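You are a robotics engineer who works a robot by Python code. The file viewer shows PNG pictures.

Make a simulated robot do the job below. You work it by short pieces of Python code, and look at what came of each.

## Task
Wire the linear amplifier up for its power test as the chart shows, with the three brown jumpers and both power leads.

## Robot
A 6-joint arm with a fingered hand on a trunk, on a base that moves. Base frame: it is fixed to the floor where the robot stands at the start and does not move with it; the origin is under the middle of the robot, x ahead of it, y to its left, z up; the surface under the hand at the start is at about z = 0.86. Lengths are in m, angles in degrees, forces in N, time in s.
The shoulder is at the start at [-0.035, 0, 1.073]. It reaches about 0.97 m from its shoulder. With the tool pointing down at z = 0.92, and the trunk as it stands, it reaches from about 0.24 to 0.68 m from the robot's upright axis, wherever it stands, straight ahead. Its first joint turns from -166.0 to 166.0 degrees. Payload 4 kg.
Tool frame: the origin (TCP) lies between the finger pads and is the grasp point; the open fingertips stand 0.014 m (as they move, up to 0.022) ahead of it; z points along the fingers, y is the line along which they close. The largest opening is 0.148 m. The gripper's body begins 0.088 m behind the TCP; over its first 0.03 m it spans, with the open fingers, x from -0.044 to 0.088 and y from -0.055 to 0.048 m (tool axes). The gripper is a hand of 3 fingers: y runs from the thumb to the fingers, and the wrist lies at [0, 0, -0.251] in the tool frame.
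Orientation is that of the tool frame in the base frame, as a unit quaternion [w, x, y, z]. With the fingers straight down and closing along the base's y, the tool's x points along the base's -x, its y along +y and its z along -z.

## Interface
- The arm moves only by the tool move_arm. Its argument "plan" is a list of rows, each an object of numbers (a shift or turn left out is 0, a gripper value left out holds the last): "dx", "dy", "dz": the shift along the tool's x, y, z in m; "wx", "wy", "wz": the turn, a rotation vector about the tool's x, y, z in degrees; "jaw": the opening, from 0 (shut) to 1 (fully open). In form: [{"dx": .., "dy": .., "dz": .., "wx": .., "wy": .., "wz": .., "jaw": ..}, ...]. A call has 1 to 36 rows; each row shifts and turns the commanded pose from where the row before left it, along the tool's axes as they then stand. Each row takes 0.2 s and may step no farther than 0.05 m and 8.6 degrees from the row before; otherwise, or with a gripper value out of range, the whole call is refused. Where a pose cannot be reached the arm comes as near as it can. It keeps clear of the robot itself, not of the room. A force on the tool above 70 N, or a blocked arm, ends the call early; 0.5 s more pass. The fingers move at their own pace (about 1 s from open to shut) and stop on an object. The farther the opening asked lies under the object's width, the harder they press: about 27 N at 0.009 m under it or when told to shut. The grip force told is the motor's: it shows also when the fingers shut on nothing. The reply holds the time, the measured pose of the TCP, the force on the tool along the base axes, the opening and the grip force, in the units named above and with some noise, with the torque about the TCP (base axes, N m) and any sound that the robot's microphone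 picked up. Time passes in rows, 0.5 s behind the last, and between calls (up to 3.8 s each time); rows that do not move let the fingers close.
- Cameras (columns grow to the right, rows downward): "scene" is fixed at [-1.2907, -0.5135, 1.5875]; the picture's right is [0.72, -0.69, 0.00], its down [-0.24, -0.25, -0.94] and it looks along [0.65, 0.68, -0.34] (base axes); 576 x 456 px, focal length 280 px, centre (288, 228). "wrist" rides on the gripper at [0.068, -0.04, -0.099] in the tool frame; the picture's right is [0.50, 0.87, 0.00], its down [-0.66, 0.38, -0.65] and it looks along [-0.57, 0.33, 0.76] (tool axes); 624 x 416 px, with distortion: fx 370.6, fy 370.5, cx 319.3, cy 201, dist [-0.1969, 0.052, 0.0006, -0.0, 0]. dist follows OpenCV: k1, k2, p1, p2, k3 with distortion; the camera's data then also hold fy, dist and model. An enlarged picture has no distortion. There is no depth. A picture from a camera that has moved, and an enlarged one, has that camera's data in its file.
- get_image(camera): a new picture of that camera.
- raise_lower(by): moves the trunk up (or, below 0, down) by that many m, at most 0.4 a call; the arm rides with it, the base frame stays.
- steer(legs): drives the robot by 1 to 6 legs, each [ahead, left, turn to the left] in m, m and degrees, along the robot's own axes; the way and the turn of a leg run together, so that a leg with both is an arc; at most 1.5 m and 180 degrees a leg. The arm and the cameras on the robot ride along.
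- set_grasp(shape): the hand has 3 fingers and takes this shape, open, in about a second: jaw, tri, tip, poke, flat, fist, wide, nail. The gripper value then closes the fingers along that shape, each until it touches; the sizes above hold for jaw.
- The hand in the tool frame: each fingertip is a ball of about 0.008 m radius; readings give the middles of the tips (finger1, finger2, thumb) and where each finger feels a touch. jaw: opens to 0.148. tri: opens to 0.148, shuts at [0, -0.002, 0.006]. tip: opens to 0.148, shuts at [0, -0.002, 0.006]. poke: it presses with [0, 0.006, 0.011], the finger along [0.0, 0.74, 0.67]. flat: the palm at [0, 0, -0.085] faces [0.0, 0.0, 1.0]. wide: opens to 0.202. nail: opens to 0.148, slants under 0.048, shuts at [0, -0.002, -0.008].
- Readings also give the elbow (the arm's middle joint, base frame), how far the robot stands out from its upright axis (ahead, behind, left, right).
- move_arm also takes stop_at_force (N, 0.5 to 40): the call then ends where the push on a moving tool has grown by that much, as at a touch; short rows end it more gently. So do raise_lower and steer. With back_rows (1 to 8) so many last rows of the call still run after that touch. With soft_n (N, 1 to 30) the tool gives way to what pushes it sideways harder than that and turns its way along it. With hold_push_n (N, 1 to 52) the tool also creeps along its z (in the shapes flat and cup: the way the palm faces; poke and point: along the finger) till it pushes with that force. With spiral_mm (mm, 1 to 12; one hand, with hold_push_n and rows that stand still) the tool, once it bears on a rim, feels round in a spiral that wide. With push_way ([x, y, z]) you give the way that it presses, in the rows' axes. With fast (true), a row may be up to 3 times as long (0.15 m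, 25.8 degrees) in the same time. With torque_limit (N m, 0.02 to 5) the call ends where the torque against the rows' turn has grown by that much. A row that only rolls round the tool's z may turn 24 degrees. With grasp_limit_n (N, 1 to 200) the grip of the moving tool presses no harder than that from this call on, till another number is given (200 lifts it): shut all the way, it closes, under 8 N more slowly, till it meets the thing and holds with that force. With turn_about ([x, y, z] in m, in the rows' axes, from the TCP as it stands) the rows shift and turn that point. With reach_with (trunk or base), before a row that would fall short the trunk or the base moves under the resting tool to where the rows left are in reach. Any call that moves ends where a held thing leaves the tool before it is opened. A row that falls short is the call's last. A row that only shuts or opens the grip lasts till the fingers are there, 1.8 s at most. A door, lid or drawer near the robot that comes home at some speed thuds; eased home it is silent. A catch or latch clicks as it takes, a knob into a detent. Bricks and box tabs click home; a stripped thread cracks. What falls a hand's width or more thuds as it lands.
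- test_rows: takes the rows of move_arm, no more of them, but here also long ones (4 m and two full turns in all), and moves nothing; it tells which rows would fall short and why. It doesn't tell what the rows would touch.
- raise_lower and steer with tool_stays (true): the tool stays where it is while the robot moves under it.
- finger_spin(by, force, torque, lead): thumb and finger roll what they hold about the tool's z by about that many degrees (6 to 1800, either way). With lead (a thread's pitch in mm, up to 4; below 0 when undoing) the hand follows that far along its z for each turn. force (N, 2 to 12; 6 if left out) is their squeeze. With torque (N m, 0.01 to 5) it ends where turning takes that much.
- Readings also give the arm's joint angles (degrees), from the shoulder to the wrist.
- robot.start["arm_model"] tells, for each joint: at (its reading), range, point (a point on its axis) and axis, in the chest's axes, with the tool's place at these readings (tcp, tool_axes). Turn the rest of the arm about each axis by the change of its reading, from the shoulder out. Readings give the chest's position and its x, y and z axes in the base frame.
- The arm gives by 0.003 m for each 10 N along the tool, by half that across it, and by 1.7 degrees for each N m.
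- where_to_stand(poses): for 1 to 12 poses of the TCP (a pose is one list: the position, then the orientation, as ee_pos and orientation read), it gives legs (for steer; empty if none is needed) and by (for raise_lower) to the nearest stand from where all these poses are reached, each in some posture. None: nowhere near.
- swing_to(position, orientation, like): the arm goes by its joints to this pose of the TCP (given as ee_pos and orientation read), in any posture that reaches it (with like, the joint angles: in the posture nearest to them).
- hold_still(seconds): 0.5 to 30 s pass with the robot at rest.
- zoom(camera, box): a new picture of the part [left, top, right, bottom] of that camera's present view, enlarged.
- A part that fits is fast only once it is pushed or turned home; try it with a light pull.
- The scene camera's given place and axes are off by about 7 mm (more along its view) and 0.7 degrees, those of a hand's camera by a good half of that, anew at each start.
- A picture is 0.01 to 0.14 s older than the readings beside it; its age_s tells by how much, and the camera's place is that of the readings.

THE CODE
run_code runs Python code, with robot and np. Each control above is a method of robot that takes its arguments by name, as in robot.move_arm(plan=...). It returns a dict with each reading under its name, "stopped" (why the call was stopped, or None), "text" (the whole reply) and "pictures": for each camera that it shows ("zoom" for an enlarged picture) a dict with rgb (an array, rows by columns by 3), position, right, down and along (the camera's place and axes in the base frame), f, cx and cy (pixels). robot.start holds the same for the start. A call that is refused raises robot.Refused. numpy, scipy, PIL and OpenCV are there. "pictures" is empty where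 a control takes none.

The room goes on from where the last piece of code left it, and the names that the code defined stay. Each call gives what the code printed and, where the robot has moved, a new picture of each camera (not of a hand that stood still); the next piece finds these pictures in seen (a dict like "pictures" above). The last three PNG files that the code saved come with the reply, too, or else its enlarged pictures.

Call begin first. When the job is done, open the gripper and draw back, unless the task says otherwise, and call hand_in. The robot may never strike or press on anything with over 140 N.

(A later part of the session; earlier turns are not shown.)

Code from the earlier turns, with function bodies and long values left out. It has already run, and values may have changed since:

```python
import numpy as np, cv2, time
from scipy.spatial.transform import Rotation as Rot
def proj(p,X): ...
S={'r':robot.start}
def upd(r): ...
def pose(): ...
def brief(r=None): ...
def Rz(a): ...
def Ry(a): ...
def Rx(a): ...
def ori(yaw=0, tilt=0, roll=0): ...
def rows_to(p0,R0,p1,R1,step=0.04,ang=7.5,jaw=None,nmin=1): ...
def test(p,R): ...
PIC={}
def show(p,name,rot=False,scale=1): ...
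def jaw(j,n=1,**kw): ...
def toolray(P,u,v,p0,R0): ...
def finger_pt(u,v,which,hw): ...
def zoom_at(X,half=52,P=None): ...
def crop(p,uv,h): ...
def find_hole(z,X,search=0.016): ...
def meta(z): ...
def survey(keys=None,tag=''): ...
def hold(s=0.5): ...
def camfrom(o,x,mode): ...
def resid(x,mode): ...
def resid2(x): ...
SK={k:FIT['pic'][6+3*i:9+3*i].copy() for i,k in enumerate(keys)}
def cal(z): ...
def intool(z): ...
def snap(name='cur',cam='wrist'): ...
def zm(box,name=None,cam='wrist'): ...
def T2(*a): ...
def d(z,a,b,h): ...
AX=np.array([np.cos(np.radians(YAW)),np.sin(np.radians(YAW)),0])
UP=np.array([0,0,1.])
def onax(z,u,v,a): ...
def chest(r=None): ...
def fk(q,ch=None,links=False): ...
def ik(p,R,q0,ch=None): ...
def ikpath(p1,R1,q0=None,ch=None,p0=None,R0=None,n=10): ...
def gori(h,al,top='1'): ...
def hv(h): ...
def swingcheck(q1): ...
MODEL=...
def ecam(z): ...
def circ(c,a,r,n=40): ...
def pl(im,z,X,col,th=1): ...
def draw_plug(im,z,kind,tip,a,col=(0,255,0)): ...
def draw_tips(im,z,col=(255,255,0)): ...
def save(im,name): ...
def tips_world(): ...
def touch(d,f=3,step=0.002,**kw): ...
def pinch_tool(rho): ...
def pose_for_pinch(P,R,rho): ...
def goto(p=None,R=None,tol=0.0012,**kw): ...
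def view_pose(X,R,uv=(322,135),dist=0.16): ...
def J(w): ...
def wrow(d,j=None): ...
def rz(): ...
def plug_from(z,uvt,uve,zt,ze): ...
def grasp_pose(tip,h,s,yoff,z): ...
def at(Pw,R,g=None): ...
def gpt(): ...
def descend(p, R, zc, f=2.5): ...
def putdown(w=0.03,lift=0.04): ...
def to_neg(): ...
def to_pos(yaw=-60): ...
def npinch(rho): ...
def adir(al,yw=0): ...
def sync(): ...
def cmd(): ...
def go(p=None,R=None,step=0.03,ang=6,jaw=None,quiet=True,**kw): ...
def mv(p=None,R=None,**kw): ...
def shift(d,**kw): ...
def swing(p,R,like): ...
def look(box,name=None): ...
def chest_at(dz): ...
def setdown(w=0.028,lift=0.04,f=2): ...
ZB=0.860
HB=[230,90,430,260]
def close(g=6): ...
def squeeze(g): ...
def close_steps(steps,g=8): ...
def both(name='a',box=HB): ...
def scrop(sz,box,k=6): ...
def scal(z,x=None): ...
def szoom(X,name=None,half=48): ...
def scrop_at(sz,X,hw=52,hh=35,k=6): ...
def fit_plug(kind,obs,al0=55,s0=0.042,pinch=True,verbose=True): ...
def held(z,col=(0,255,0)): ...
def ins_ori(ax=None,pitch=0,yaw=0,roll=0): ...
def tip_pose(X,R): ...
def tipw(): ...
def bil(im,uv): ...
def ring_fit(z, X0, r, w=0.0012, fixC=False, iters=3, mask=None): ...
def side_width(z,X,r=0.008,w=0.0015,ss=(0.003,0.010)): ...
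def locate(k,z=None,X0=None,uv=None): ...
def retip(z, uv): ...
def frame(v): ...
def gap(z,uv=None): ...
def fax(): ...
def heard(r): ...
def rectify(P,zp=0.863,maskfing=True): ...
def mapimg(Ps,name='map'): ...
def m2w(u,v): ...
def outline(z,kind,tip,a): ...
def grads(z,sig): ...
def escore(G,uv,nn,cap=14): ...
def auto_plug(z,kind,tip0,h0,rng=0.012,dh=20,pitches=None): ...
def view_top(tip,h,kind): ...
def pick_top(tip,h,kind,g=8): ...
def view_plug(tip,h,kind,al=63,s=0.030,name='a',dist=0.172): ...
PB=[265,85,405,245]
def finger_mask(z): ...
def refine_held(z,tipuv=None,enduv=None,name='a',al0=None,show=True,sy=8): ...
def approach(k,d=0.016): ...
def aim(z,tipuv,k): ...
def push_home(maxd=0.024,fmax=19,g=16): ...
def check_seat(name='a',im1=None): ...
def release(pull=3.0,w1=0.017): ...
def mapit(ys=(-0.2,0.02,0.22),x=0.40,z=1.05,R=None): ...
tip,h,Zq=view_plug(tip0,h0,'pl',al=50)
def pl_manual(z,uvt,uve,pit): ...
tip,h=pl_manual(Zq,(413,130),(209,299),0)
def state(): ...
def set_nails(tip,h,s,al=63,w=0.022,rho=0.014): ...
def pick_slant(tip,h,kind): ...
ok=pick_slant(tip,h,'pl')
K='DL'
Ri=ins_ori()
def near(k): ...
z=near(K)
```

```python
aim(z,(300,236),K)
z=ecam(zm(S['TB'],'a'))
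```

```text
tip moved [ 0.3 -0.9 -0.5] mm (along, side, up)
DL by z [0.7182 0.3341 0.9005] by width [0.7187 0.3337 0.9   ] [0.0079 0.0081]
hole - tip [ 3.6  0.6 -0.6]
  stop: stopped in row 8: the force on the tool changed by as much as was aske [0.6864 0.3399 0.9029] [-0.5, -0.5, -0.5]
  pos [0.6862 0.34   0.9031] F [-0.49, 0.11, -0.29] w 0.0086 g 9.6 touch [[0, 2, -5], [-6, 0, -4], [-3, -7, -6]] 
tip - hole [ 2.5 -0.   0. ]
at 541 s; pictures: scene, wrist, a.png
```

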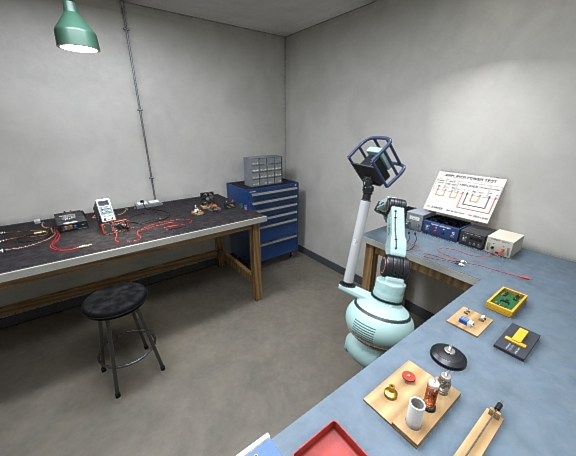

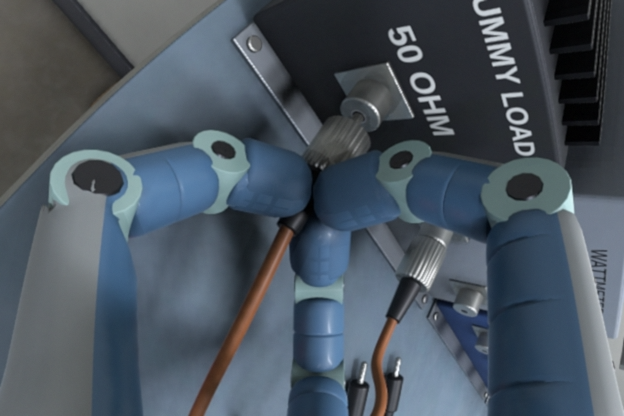

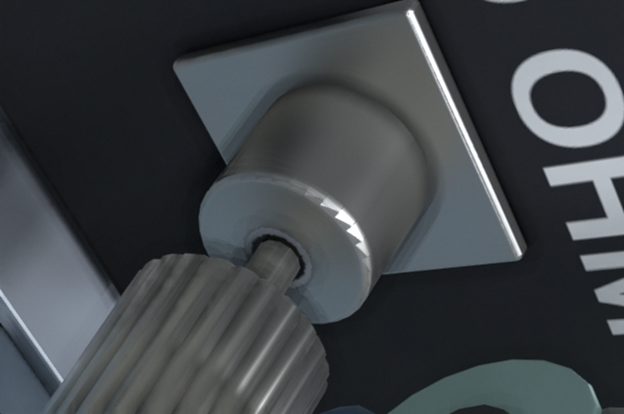

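```python
def to_force(ft,tol=0.7,n=9):
    for i in range(n):
        f=fax();e=f-ft
        if abs(e)<tol or (i and e*e0<0): break
        e0=e
        r=shift(AX*np.sign(e)*float(np.clip(abs(e)/2500,0.0008,0.003)),step=0.001);hold(0.6);print('  f',round(fax(),1),heard(r) or '',end=';')
def release(pull=2.5,w1=0.017,repush=-12):
    to_force(pull);im0=zm([290,70,419,190])['rgb'];to_force(repush,tol=1.5);to_force(-1.5,tol=1.2)
    im1=zm([290,70,419,190])['rgb']
    jaw(J(w1),2,grasp_limit_n=200);hold(0.5)
    shift(-AX*0.008+UP*0.001,step=0.003,stop_at_force=4);jaw(J(0.028),2);shift(-AX*0.012+UP*0.03,step=0.006,stop_at_force=4)
    hold();state();check_seat('b',np.hstack([im0[:,100:520],im1[:,100:520]]))
sn=push_home(0.022);print(sn)
if sn: release()
```

```text
depth 5.5 F [-3.3 -0.1 -0.1] w 0.008 16.0 []
  depth 8.5 F [-6.7 -0.2 -0.4] w 0.0083 16.1 []
  depth 11.5 F [-10.7  -0.8  -0.5] w 0.0084 15.8 []
  depth 14.5 F [-9.8 -0.4 -0.2] w 0.0089 16.3 ['heard: snap']
  depth 17.5 F [-15.1  -0.5  -0.3] w 0.0089 16.0 []
  pos [0.6967 0.3392 0.904 ] F [-15.06, 1.42, -0.33] w 0.0089 g 16.0 touch [[1, -1, -5], [-8, 0, -4], [-3, -7, -4]] 
True
  f -8.5 ;  f -0.7 ;  f 1.1 ;  f 2.3 ;  f -3.1 ;  f -7.2 ;  f -11.1 ;  f -5.9 ;  f -2.4 ;  pos [0.6786 0.3411 0.934 ] F [0.15, 0.01, 0.31] w 0.0266 g 0.2 touch [None, None, None]
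at 567 s; pictures: scene, wrist, a.png, b.png
```

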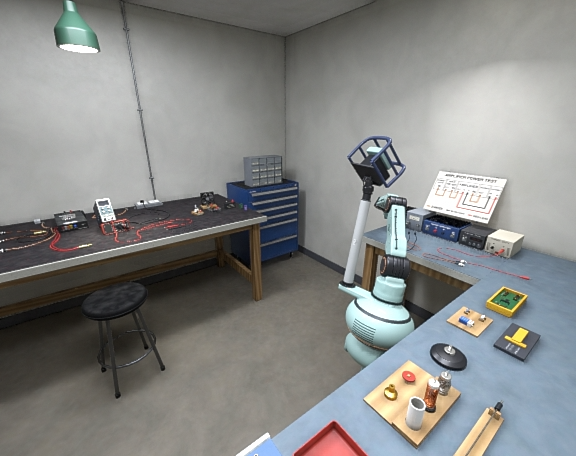

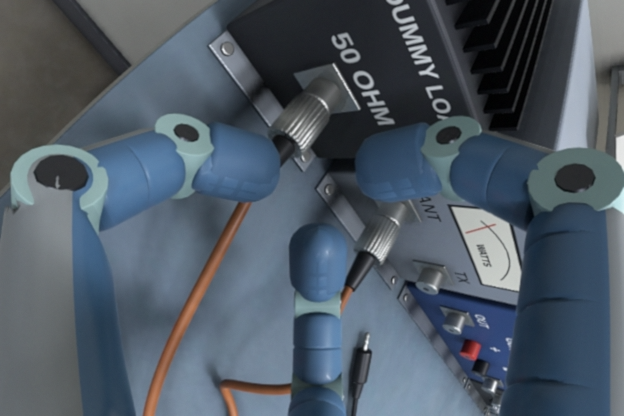

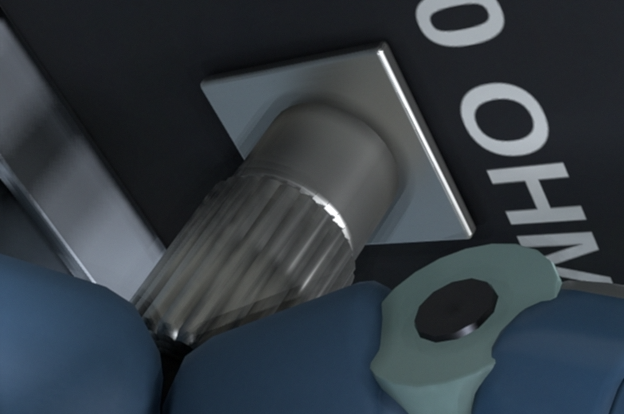

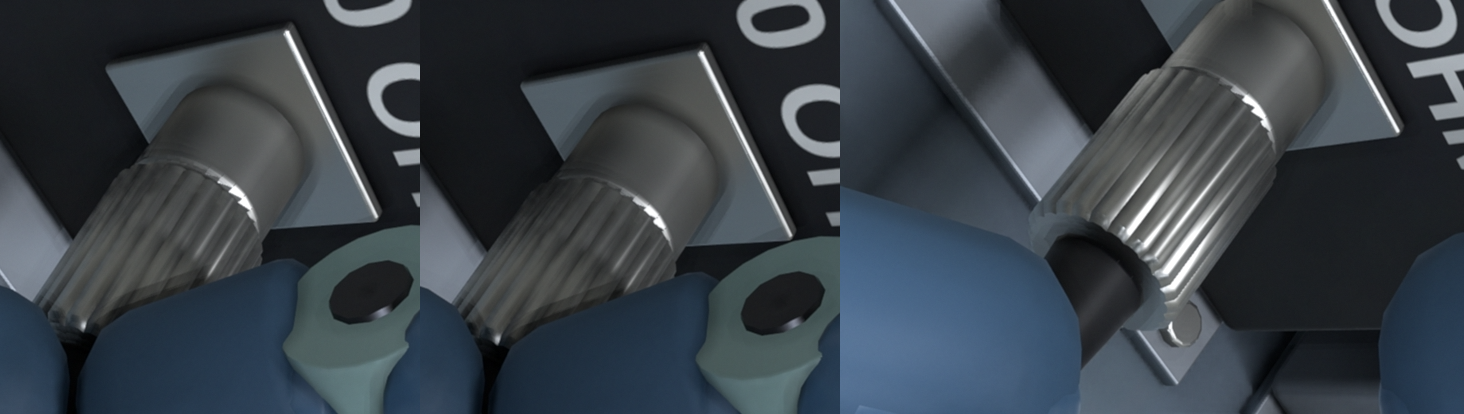

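```python
XHS={'DL':S['XH'].copy()}
def hover_plugged(k,XH,kind,al):
    S['kind']=kind;S['ax']=adir(al);S['tip']=np.array([-0.005,-0.003,-0.003])+adir(al)*0.043
    Ri=ins_ori();T=XH+AX*(MODEL[kind][1][0]-0.0005)
    mv(tip_pose(T-AX*0.018+UP*0.034,Ri),Ri,step=0.012,stop_at_force=4)
    z=look([230,40,430,200]);im=z['rgb'].copy();draw_plug(im,z,kind,T,AX);save(im,'a');return z,T
shift(UP*0.015-AX*0.01)
z,T=hover_plugged('WA',XHS['DL']+SK['WA']-SK['DL'],'pl',38)
```

```text
at 571 s; pictures: scene, wrist, a.png
```

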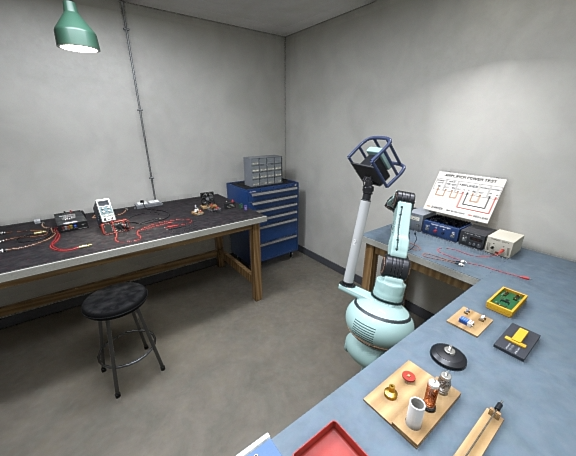

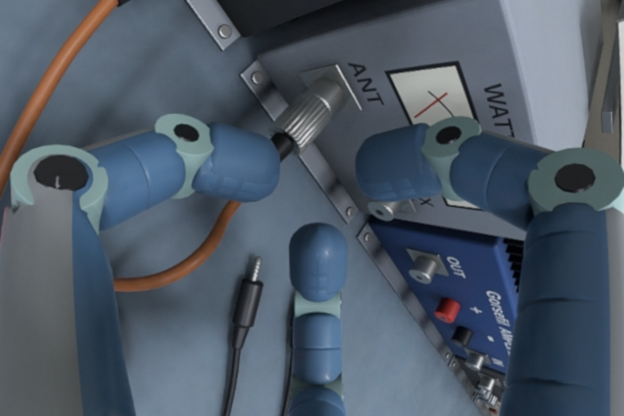

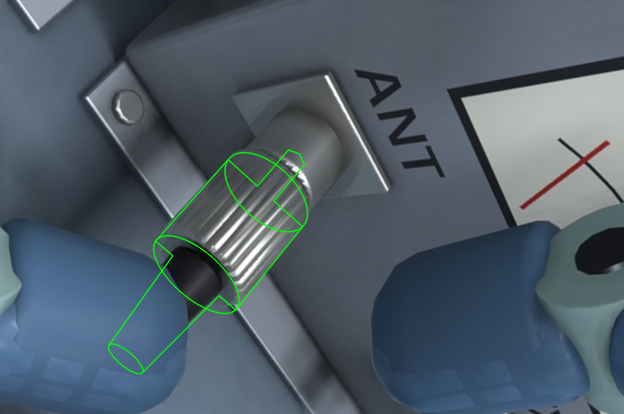

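```python
def repush(T,w1=0.017):
    Ri=cmd()[1]
    go(tip_pose(T-AX*0.011,Ri),step=0.005,stop_at_force=3)
    jaw(J(0.02),2);go(tip_pose(T-AX*0.004,Ri),step=0.003,stop_at_force=3)
    upd(robot.move_arm(plan=[dict(jaw=0)]*5,grasp_limit_n=7));hold(0.6);state()
    im0=zm([290,70,419,190])['rgb']
    to_force(-12,tol=1.5);state();to_force(-1.5,tol=1.2)
    im1=zm([290,70,419,190])['rgb']
    jaw(J(w1),2,grasp_limit_n=200);hold(0.5)
    shift(-AX*0.008+UP*0.001,step=0.003,stop_at_force=4);jaw(J(0.028),2);shift(-AX*0.012+UP*0.03,step=0.006,stop_at_force=4)
    hold();S['XH']=T-AX*0.011;check_seat('b',np.hstack([im0[:,100:520],im1[:,100:520]]))
repush(T)
```

```text
pos [0.6776 0.2568 0.9034] F [-0.79, -0.21, 0.44] w 0.0066 g 4.7 touch [[1, 0, -4], [-4, 0, -2], [-3, -10, -7]] 
  f -3.4 ;  f -8.9 ;  f -9.5 ;  f -10.0 ;  f -10.5 ;  f -10.6 ;  pos [0.6851 0.2566 0.9027] F [-10.55, 1.45, 1.31] w 0.0069 g 7.1 touch [[-1, -2, -5], [-6, -2, -4], [-3, -10, -4]] 
  f -6.0 ;  f -2.4 ;
at 594 s; pictures: scene, wrist, b.png
```

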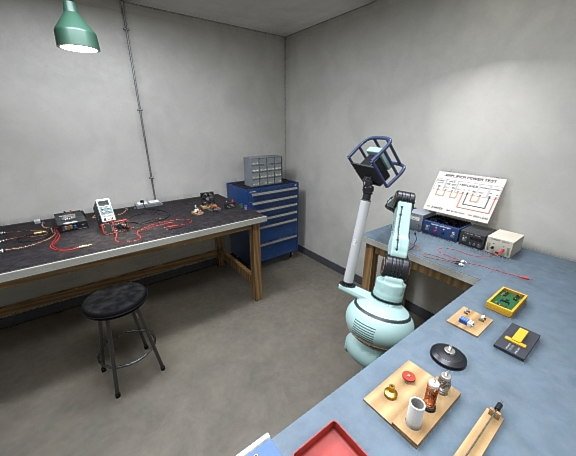

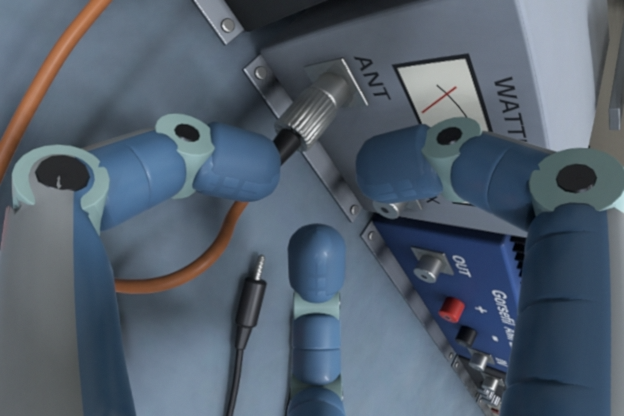

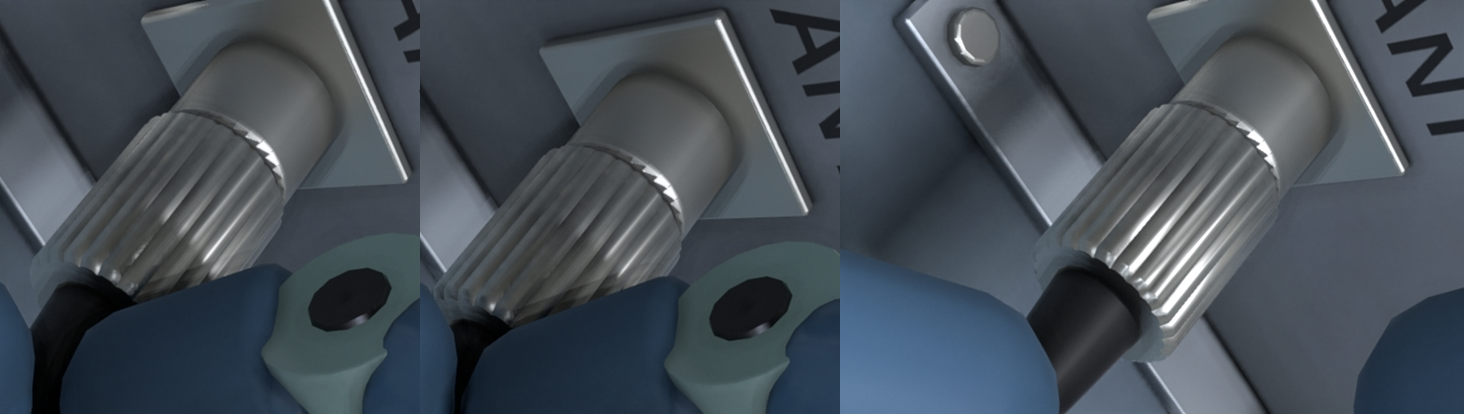

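```python
mapit(ys=(0.25,0.05))
```

```text
at 608 s; pictures: scene, wrist, map.png
```

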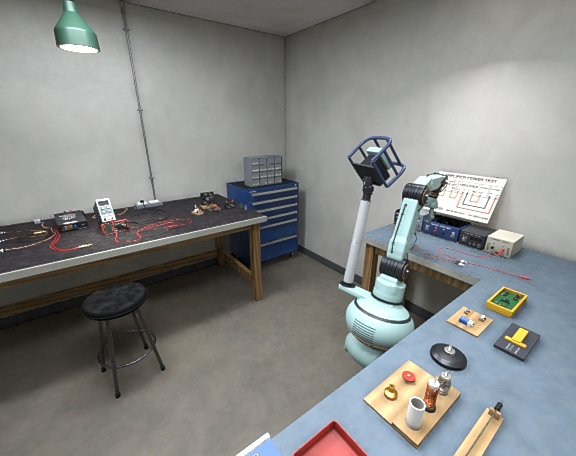

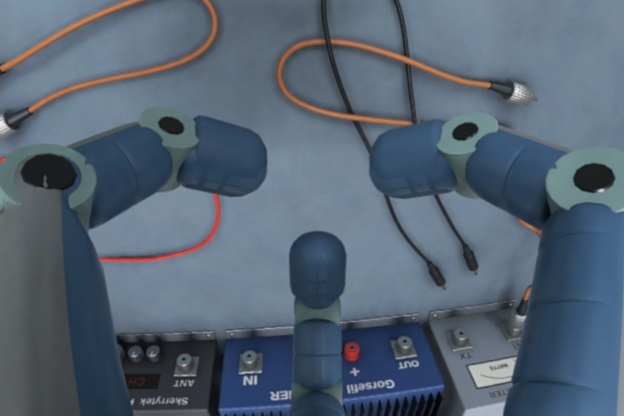

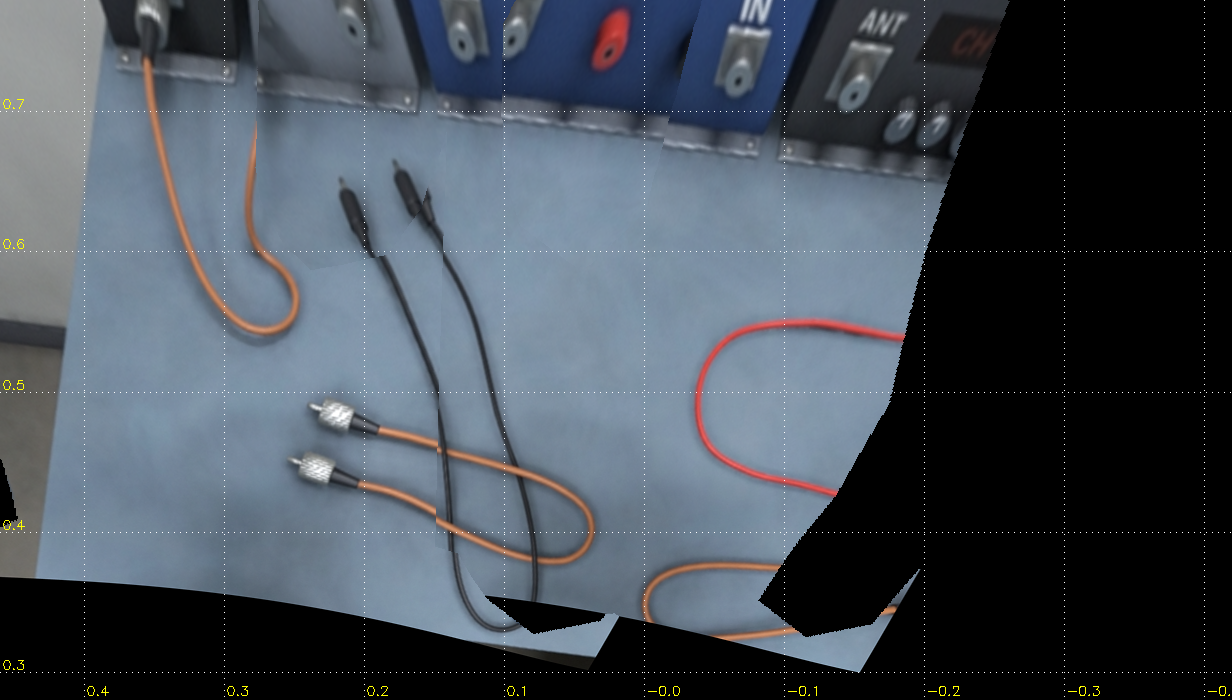

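```python
tip0=np.r_[m2w(289,461),0.87]+[-0.002,-0.004,0];h0=72
tip,h,Zq=view_plug(tip0,h0,'pl',al=50)
```

```text
[-5.5, -4.3, 0.0, 116.1, 48.9, 48.9, -38.1]
plug [0.4496 0.2551 0.8692] head 69.5 pitch 0 score 0.52
at 612 s; pictures: scene, wrist, a.png
```

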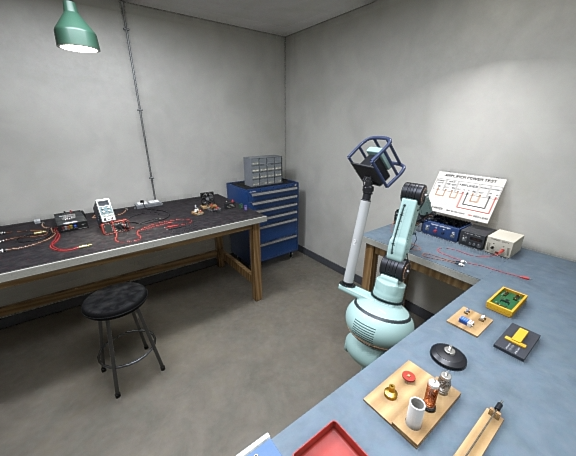

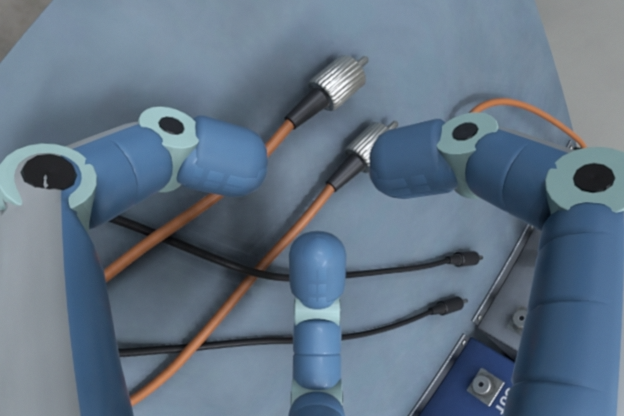

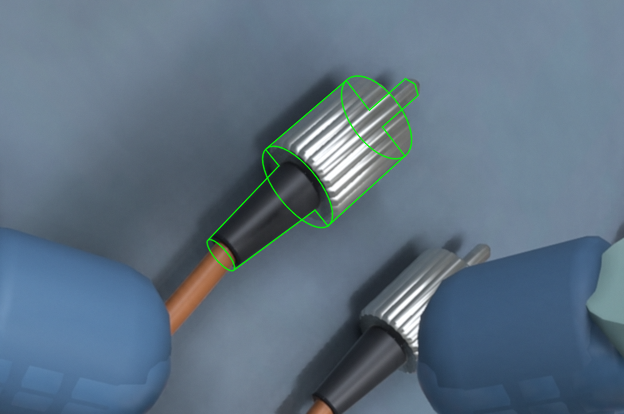

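```python
def pick_top(tip,h,kind,g=8,flip=False):
    s,w=(0.0257,0.026) if kind=='ban' else (0.0245,0.036)
    Rt=ori(h+(180 if flip else 0),0);p=np.array(tip)-hv(h)*s+Rt[:,1]*0.004;p[2]=ZB+0.034
    jaw(J(w));hold()
    if Rot.from_matrix(cmd()[1].T@Rt).magnitude()>0.4: shift([0,0,max(0,0.93-cmd()[0][2])]);mv([p[0],p[1],0.93],Rt)
    mv(p,Rt);z=look([215,60,425,260]);t2,h2,im=auto_plug(z,kind,tip,h,rng=0.004,dh=5)
    if np.linalg.norm((t2-tip)[:2])<0.005: p=(t2+tip)/2-hv(h)*s+Rt[:,1]*0.004
    p[2]=ZB+0.005;go(p,step=0.006,stop_at_force=5)
    touch([0,0,-0.012],2.5,step=0.001);print('  tips z',tips_world()[:,2])
    close_steps([(0,0.001)],g=6);hold(0.5)
    shift([0,0,0.02],step=0.005);squeeze(g);save(np.hstack([im,zm([215,60,425,260])['rgb']]),'a')
    tc=S['r'].get('touch');return bool(tc and all(tc) and S['r']['width']>0.006)
ok=pick_top(tip,h,'pl',flip=True);print(ok)
```

```text
plug [0.4498 0.2563 0.8692] head 69.7 pitch 0 score 0.72
  stop: stopped in row 9: the force on the tool changed by as much as was aske [0.4428 0.2306 0.8605] [-0.3, -0.7, 0.9]
  tips z [0.8684 0.8684 0.8687]
  pos [0.4426 0.23   0.8593] F [0.1, -0.13, 2.19] w 0.0217 g 6.2 touch [[15, 3, -9], [-9, 2, -9], [0, -17, -4]] 
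  pos [0.4429 0.2308 0.8802] F [0.22, -0.05, -0.17] w 0.0186 g 5.7 touch [[14, 3, -10], [-10, 2, -9], [1, -14, -8]] 
True
at 626 s; pictures: scene, wrist, a.png
```

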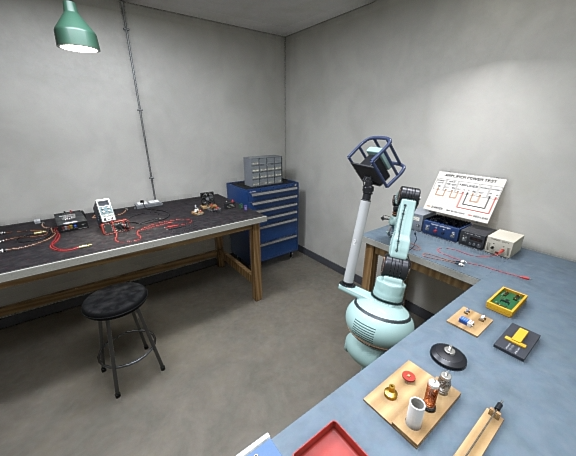

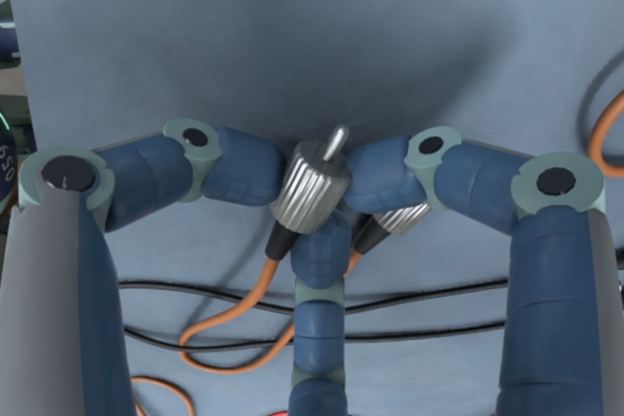

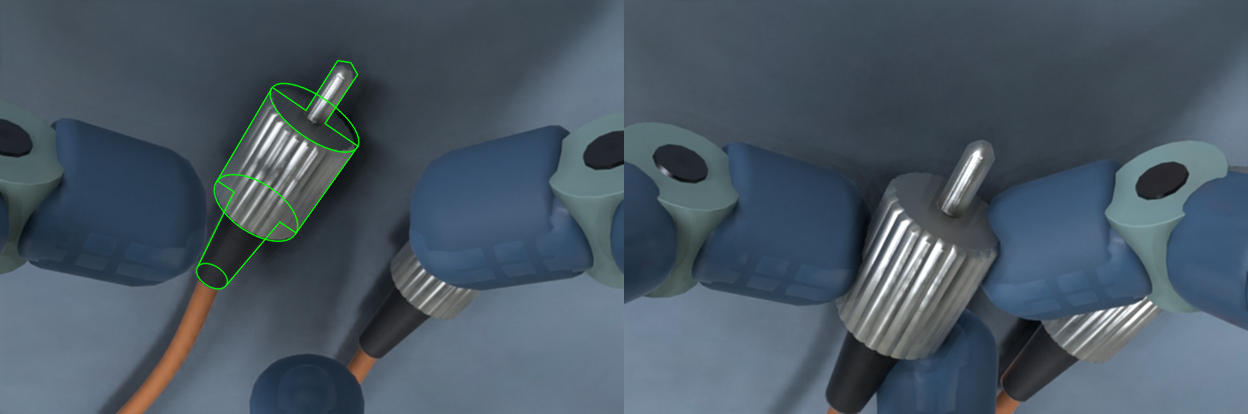

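```python
mv([0.392,0.235,0.876],ori(-85,0),step=0.008,ang=3)
setdown(w=0.036,lift=0.06)
J1=(np.array([0.386,0.258,0.869]),95)
tip0=np.r_[m2w(341,178),0.866]+[-0.002,-0.003,0];h0=19
tip,h,Zq=view_plug(tip0,h0,'ban',al=63)
```

```text
stop: stopped in row 11: the force on the tool changed by as much as was ask [0.3909 0.2348 0.859 ] [-0.1, -1.5, 0.3]
[-19.9, 14.1, 0.0, 84.2, -5.7, 42.4, 62.5]
plug [0.6483 0.2114 0.866 ] head 21.2 pitch 0 score 0.59
at 639 s; pictures: scene, wrist, a.png
```

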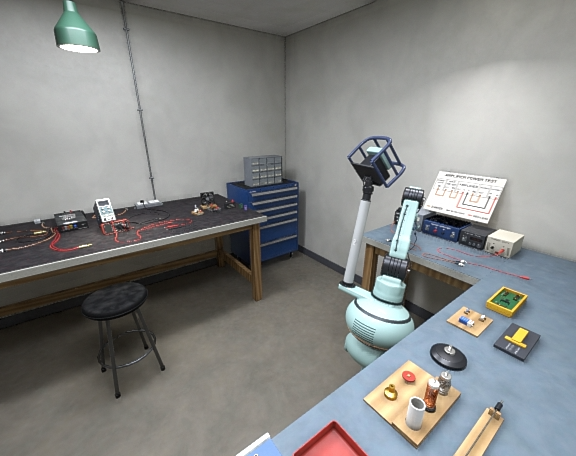

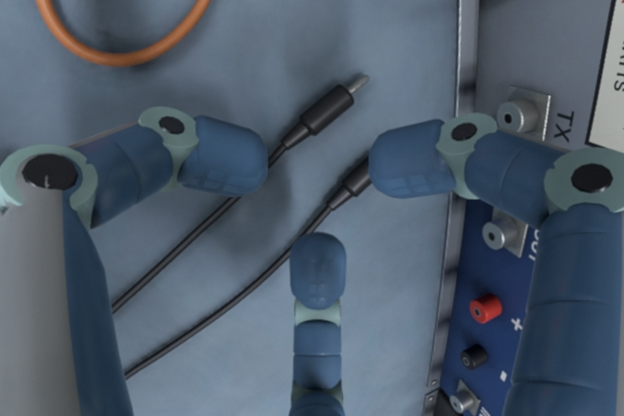

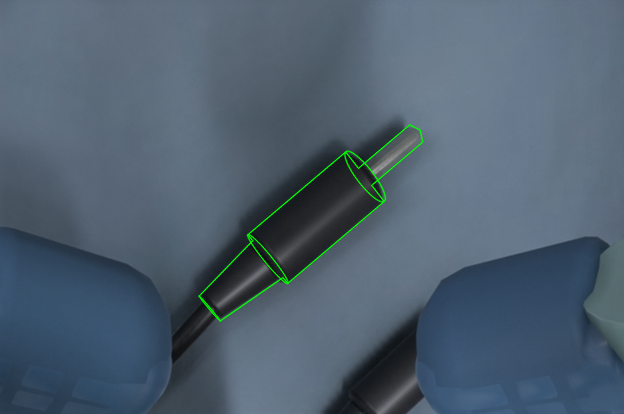

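```python
def pick_slant(tip,h,kind,al=None):
    if kind=='pl': set_nails(tip,h,0.042,al=al or 50,w=0.026,rho=0.012)
    else: set_nails(tip,h,0.046,al=al or 63)
    ims=[zm(HB)['rgb']]
    if tips_world()[1:,2].max()>ZB+(0.0145 if kind=='pl' else 0.0125): print('nails high');save(ims[0],'a');return False
    close_steps([(0.019,0.0012),(0.012,0.001),(0,0.0006)] if kind=='pl' else [(0.016,0.0012),(0.010,0.001),(0,0.0008)],g=8)
    shift([0,0,0.03],step=0.004);hold();state();ims.append(zm(HB)['rgb']);save(np.hstack(ims),'a')
    al=38 if kind=='pl' else 48
    S['tip']=np.array([-0.005,-0.003,-0.003])+adir(al)*0.043;S['ax']=adir(al);S['kind']=kind
    tc=S['r'].get('touch');return bool(tc and all(tc) and S['r']['width']>0.002)
ok=pick_slant(tip,h,'ban',al=65);print(ok)
```

```text
stop: stopped in row 9: the force on the tool changed by as much as was aske [0.6131 0.1992 0.8663] [-0.6, -0.1, 0.7]
  pos [0.6131 0.1992 0.8663] F [-0.14, -0.06, 0.87] w 0.0223 g 0.1 touch [None, None, [-6, -21, -1]] 
  tips z [0.8812 0.8695 0.8704]
  pos [0.6119 0.199  0.8662] F [-0.23, 0.16, 1.98] w 0.0153 g 0.0 touch [[10, 3, -1], None, None] 
  pos [0.611  0.1982 0.8648] F [-0.76, -0.08, 3.34] w 0.0097 g 3.7 touch [[5, 1, -6], [-5, -1, -3], [-2, -7, -2]] 
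  pos [0.6108 0.1986 0.865 ] F [-1.43, -0.49, 4.05] w 0.0085 g 8.2 touch [[5, 2, -5], [-7, -2, -3], [-3, -7, -4]] 
  pos [0.6153 0.2005 0.8931] F [0.05, 0.42, 0.16] w 0.0051 g 5.3 touch [[1, 0, -5], [-6, 0, -3], [-3, -5, -4]] 
True
at 651 s; pictures: scene, wrist, a.png
```

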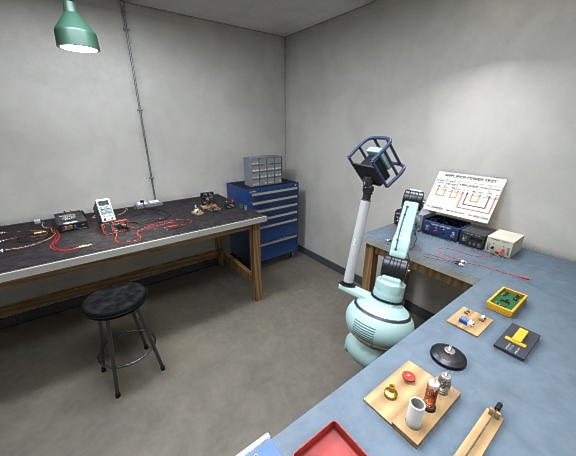

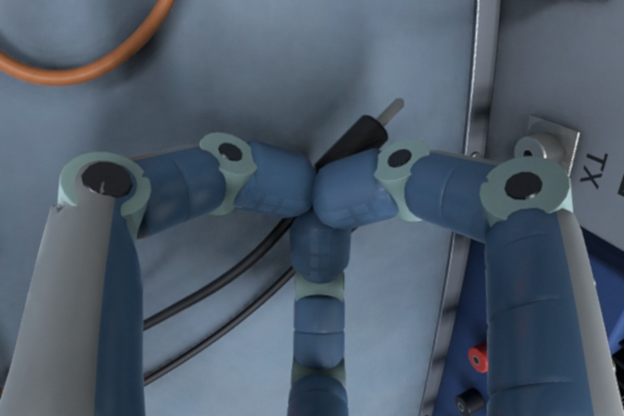

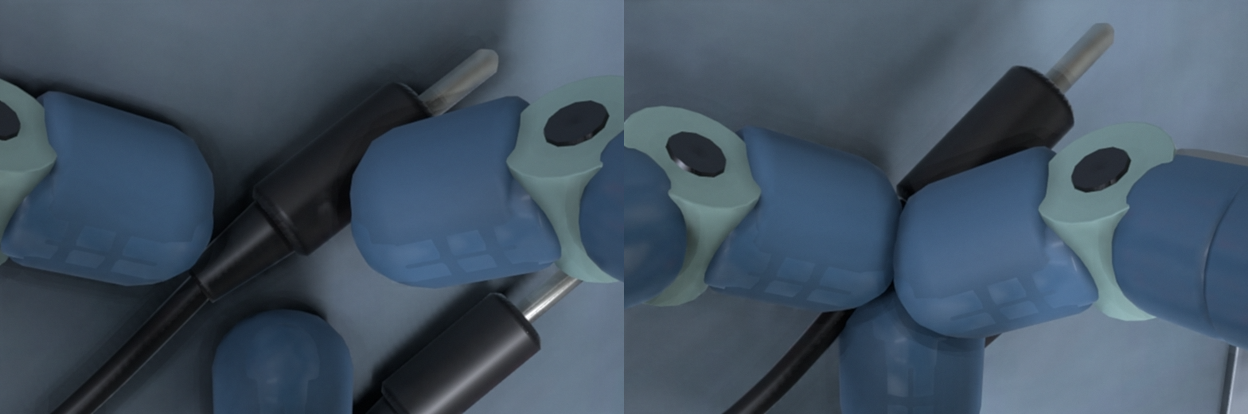

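```python
mv([0.578,0.19,0.97],gori(21,58),step=0.01,ang=4)
mv([0.535,0.255,0.975],gori(45,58),step=0.01,ang=4)
mv([0.44,0.31,0.975],gori(77,58),step=0.01,ang=4);hold();P1=snap()
mv([0.447,0.35,0.888],gori(78,56),step=0.01,ang=4);hold();state()
show(P1,'a')
```

```text
pos [0.4447 0.3513 0.8868] F [-0.1, 0.16, 0.08] w 0.0045 g 5.5 touch [[1, 1, -5], [-6, 0, -3], [-3, -5, -3]]
at 661 s; pictures: scene, wrist, a.png
```

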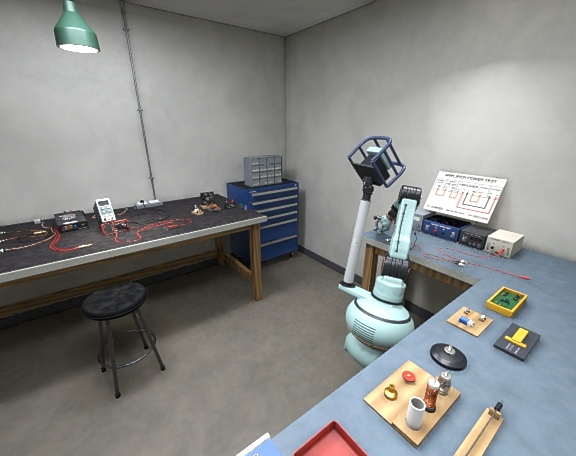

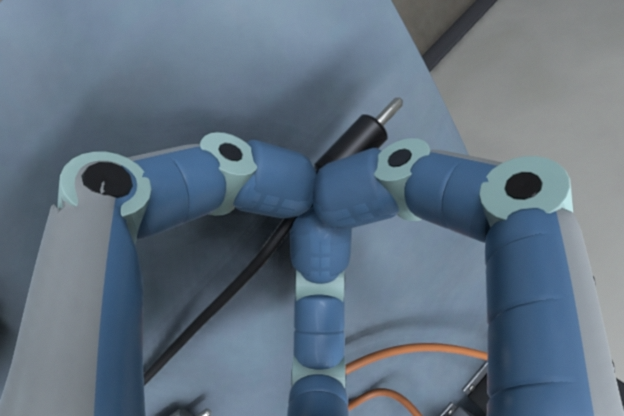

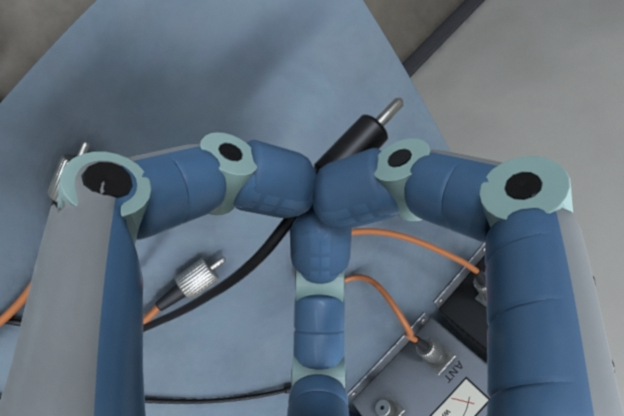

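```python
setdown(w=0.026,lift=0.05)
mapit(ys=(0.22,),x=0.38)
```

```text
stop: stopped in row 13: the force on the tool changed by as much as was ask [0.4471 0.3529 0.8656] [1.2, -0.3, 0.6]
at 676 s; pictures: scene, wrist, map.png
```

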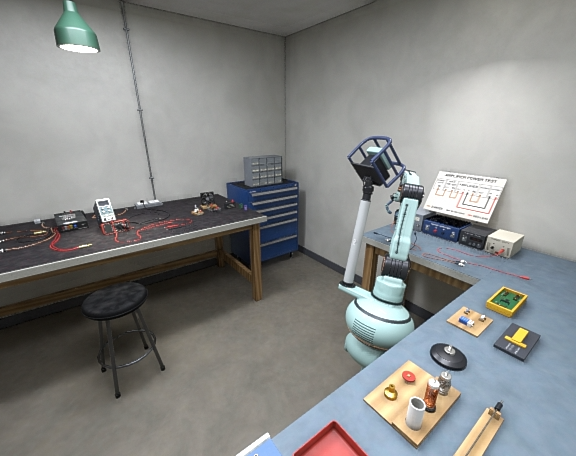

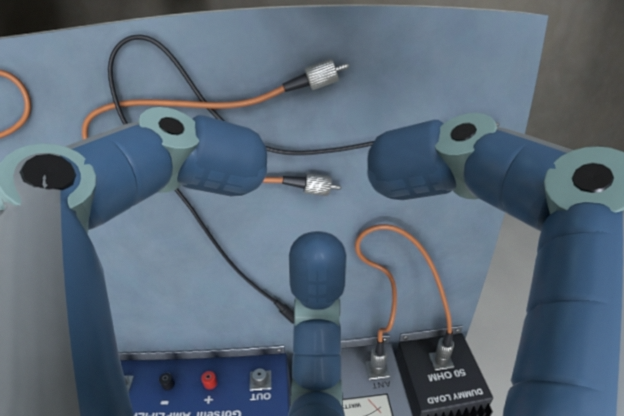

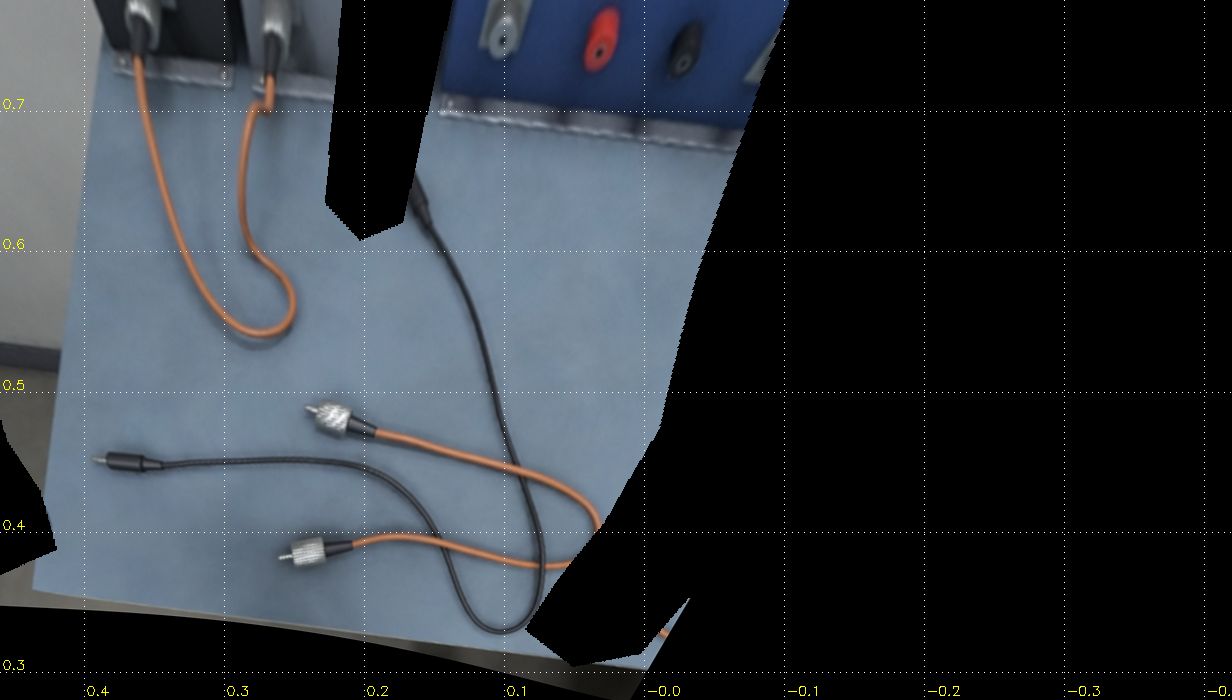

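```python
tip0=np.r_[m2w(306,409),0.869]+[-0.002,-0.002,0];h0=72
print(ikpath(np.array([0.47,0.2,0.93]),ori(72,0))[0][-1].round(0))
```

```text
[ -25.   12.    0.   81.   -6.   74. -136.]
at 676 s; pictures: none, as the robot has not moved
```

```python
def view_top(tip,h,kind,flip=False):
    Rt=ori(h+(180 if flip else 0),0);vp=view_pose(np.array([tip[0],tip[1],ZB+0.006])-hv(h)*0.026,Rt,uv=(320,105),dist=0.17)
    p0,R0=cmd()
    if np.linalg.norm((vp-p0)[:2])>0.05 or Rot.from_matrix(R0.T@Rt).magnitude()>0.5:
        zz=float(np.clip(p0[2],vp[2]+0.02,0.975))
        if p0[2]<zz: shift([0,0,zz-p0[2]])
        mv([vp[0],vp[1],zz],Rt)
    mv(vp,Rt);z=look([215,20,425,190]);t,hh,im=auto_plug(z,kind,tip,h,dh=12);save(im,'c');return t,hh,z
tip,h,Zq=view_top(tip0,h0,'pl')
if np.linalg.norm((tip-tip0)[:2])<0.008: ok=pick_top(tip,h,'pl');print(ok)
```

```text
plug [0.4852 0.2432 0.8692] head 69.6 pitch 0 score 0.66
plug [0.4847 0.2453 0.8692] head 69.7 pitch 0 score 0.68
  stop: stopped in row 8: the force on the tool changed by as much as was aske [0.4697 0.2216 0.8613] [-0.1, 0.8, 1.7]
  tips z [0.8693 0.87   0.8692]
  pos [0.4706 0.2219 0.8603] F [-0.16, -0.32, 2.25] w 0.0198 g 4.1 touch [[10, 3, -7], [-12, 5, -7], [1, -14, -6]] 
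  pos [0.4702 0.2224 0.8797] F [0.01, 0.05, -0.35] w 0.0192 g 5.2 touch [[10, 4, -8], [-11, 4, -8], [1, -13, -7]] 
True
at 692 s; pictures: scene, wrist, c.png, a.png
```

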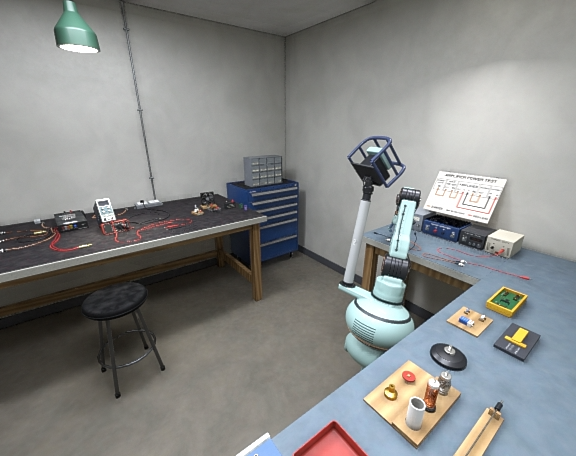

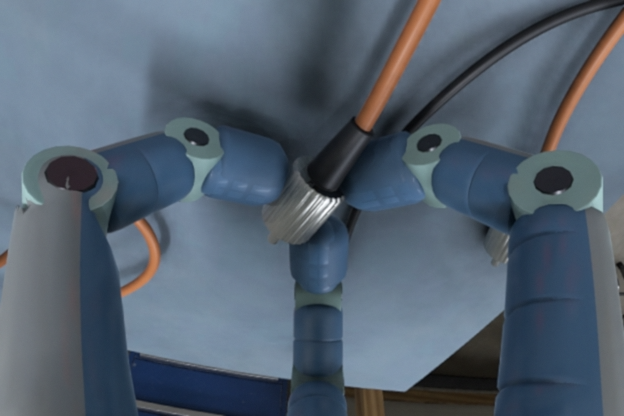

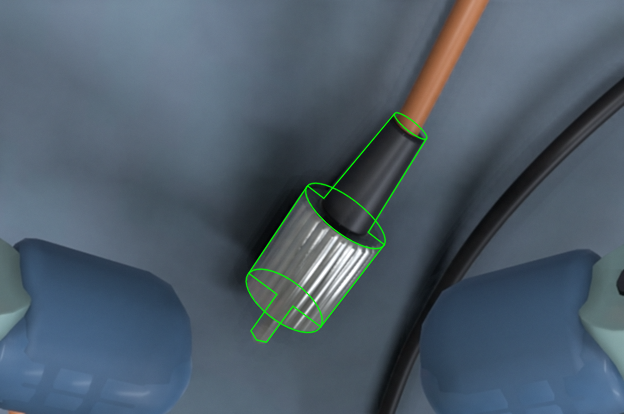

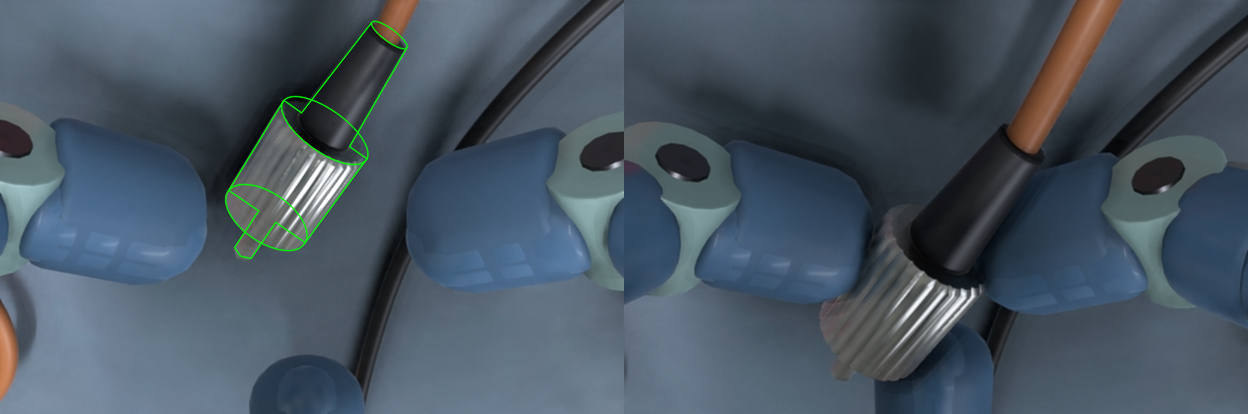

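```python
mv([0.525,0.165,0.905],ori(48,0),step=0.01,ang=4)
mv([0.565,0.075,0.905],ori(15,0),step=0.01,ang=4)
mv([0.57,0.02,0.878],ori(-5,0),step=0.01,ang=4);hold();state()
setdown(w=0.036,lift=0.06)
tip0=np.array([0.661,0.172,0.866]);h0=22
tip,h,Zq=view_plug(tip0,h0,'ban',al=63)
```

```text
pos [0.5674 0.0192 0.8779] F [-0.39, -0.06, -0.32] w 0.0189 g 5.2 touch [[10, 4, -8], [-11, 4, -8], [1, -15, -8]] 
  stop: stopped in row 12: the force on the tool changed by as much as was ask [0.5675 0.0181 0.8594] [-0.3, -0.1, 1.4]
[-13.9, 13.4, 0.0, 84.8, 1.1, 42.3, 50.2]
plug [0.6604 0.1743 0.866 ] head 24.5 pitch 0 score 0.55
at 712 s; pictures: scene, wrist, a.png
```

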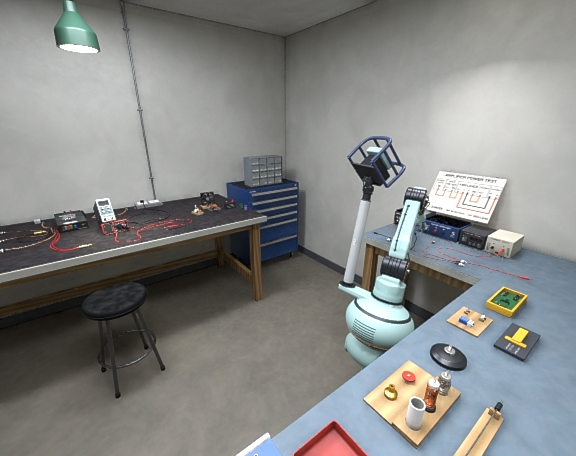

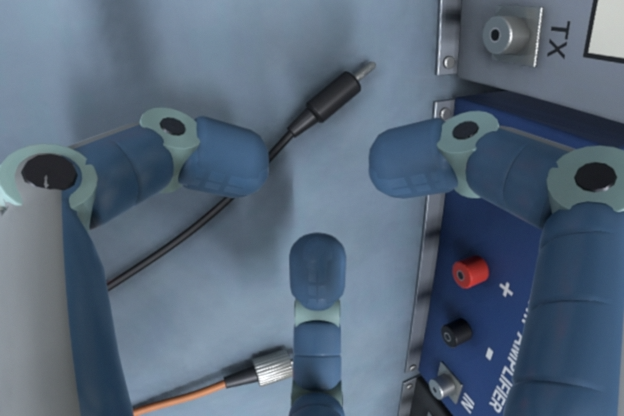

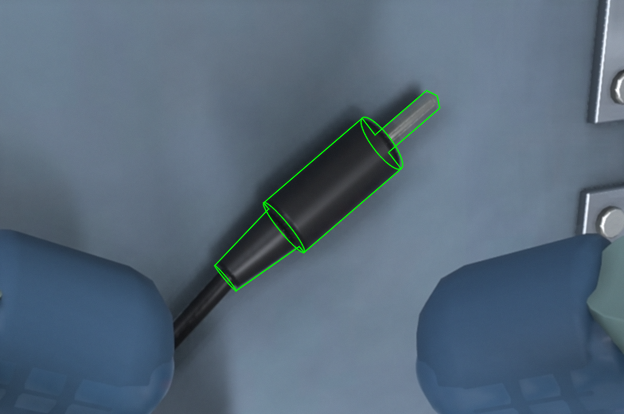

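```python
ok=pick_slant(tip,h,'ban');print(ok)
if ok: squeeze(12)
```

```text
stop: stopped in row 10: the force on the tool changed by as much as was ask [0.6271 0.1599 0.8656] [-0.6, -0.1, 0.7]
  pos [0.6271 0.1598 0.8659] F [0.46, -0.16, 1.2] w 0.0217 g 0.1 touch [None, None, [-5, -22, -1]] 
  tips z [0.8814 0.8692 0.8686]
  pos [0.6272 0.1587 0.8659] F [0.55, 0.02, 0.49] w 0.0146 g 6.4 touch [[5, 1, -5], [-8, -2, -4], [-5, -8, -3]] 
  pos [0.6261 0.1576 0.8647] F [-0.59, -0.05, 3.67] w 0.0095 g 2.6 touch [[4, 1, -4], [-6, -1, -2], [-3, -7, -3]] 
  pos [0.626  0.1579 0.8643] F [-1.38, -1.23, 3.14] w 0.0082 g 7.6 touch [[5, 2, -7], [-7, -1, -3], [-3, -6, -3]] 
  pos [0.627  0.1581 0.893 ] F [-0.04, -0.29, -0.19] w 0.0062 g 5.5 touch [[0, 0, -6], [-4, 0, -4], [-3, -4, -3]] 
True
  pos [0.627  0.1581 0.8929] F [0.02, -0.09, -0.06] w 0.0046 g 8.4 touch [None, [-5, 1, -4], [-1, -4, -4]]
at 726 s; pictures: scene, wrist, a.png
```

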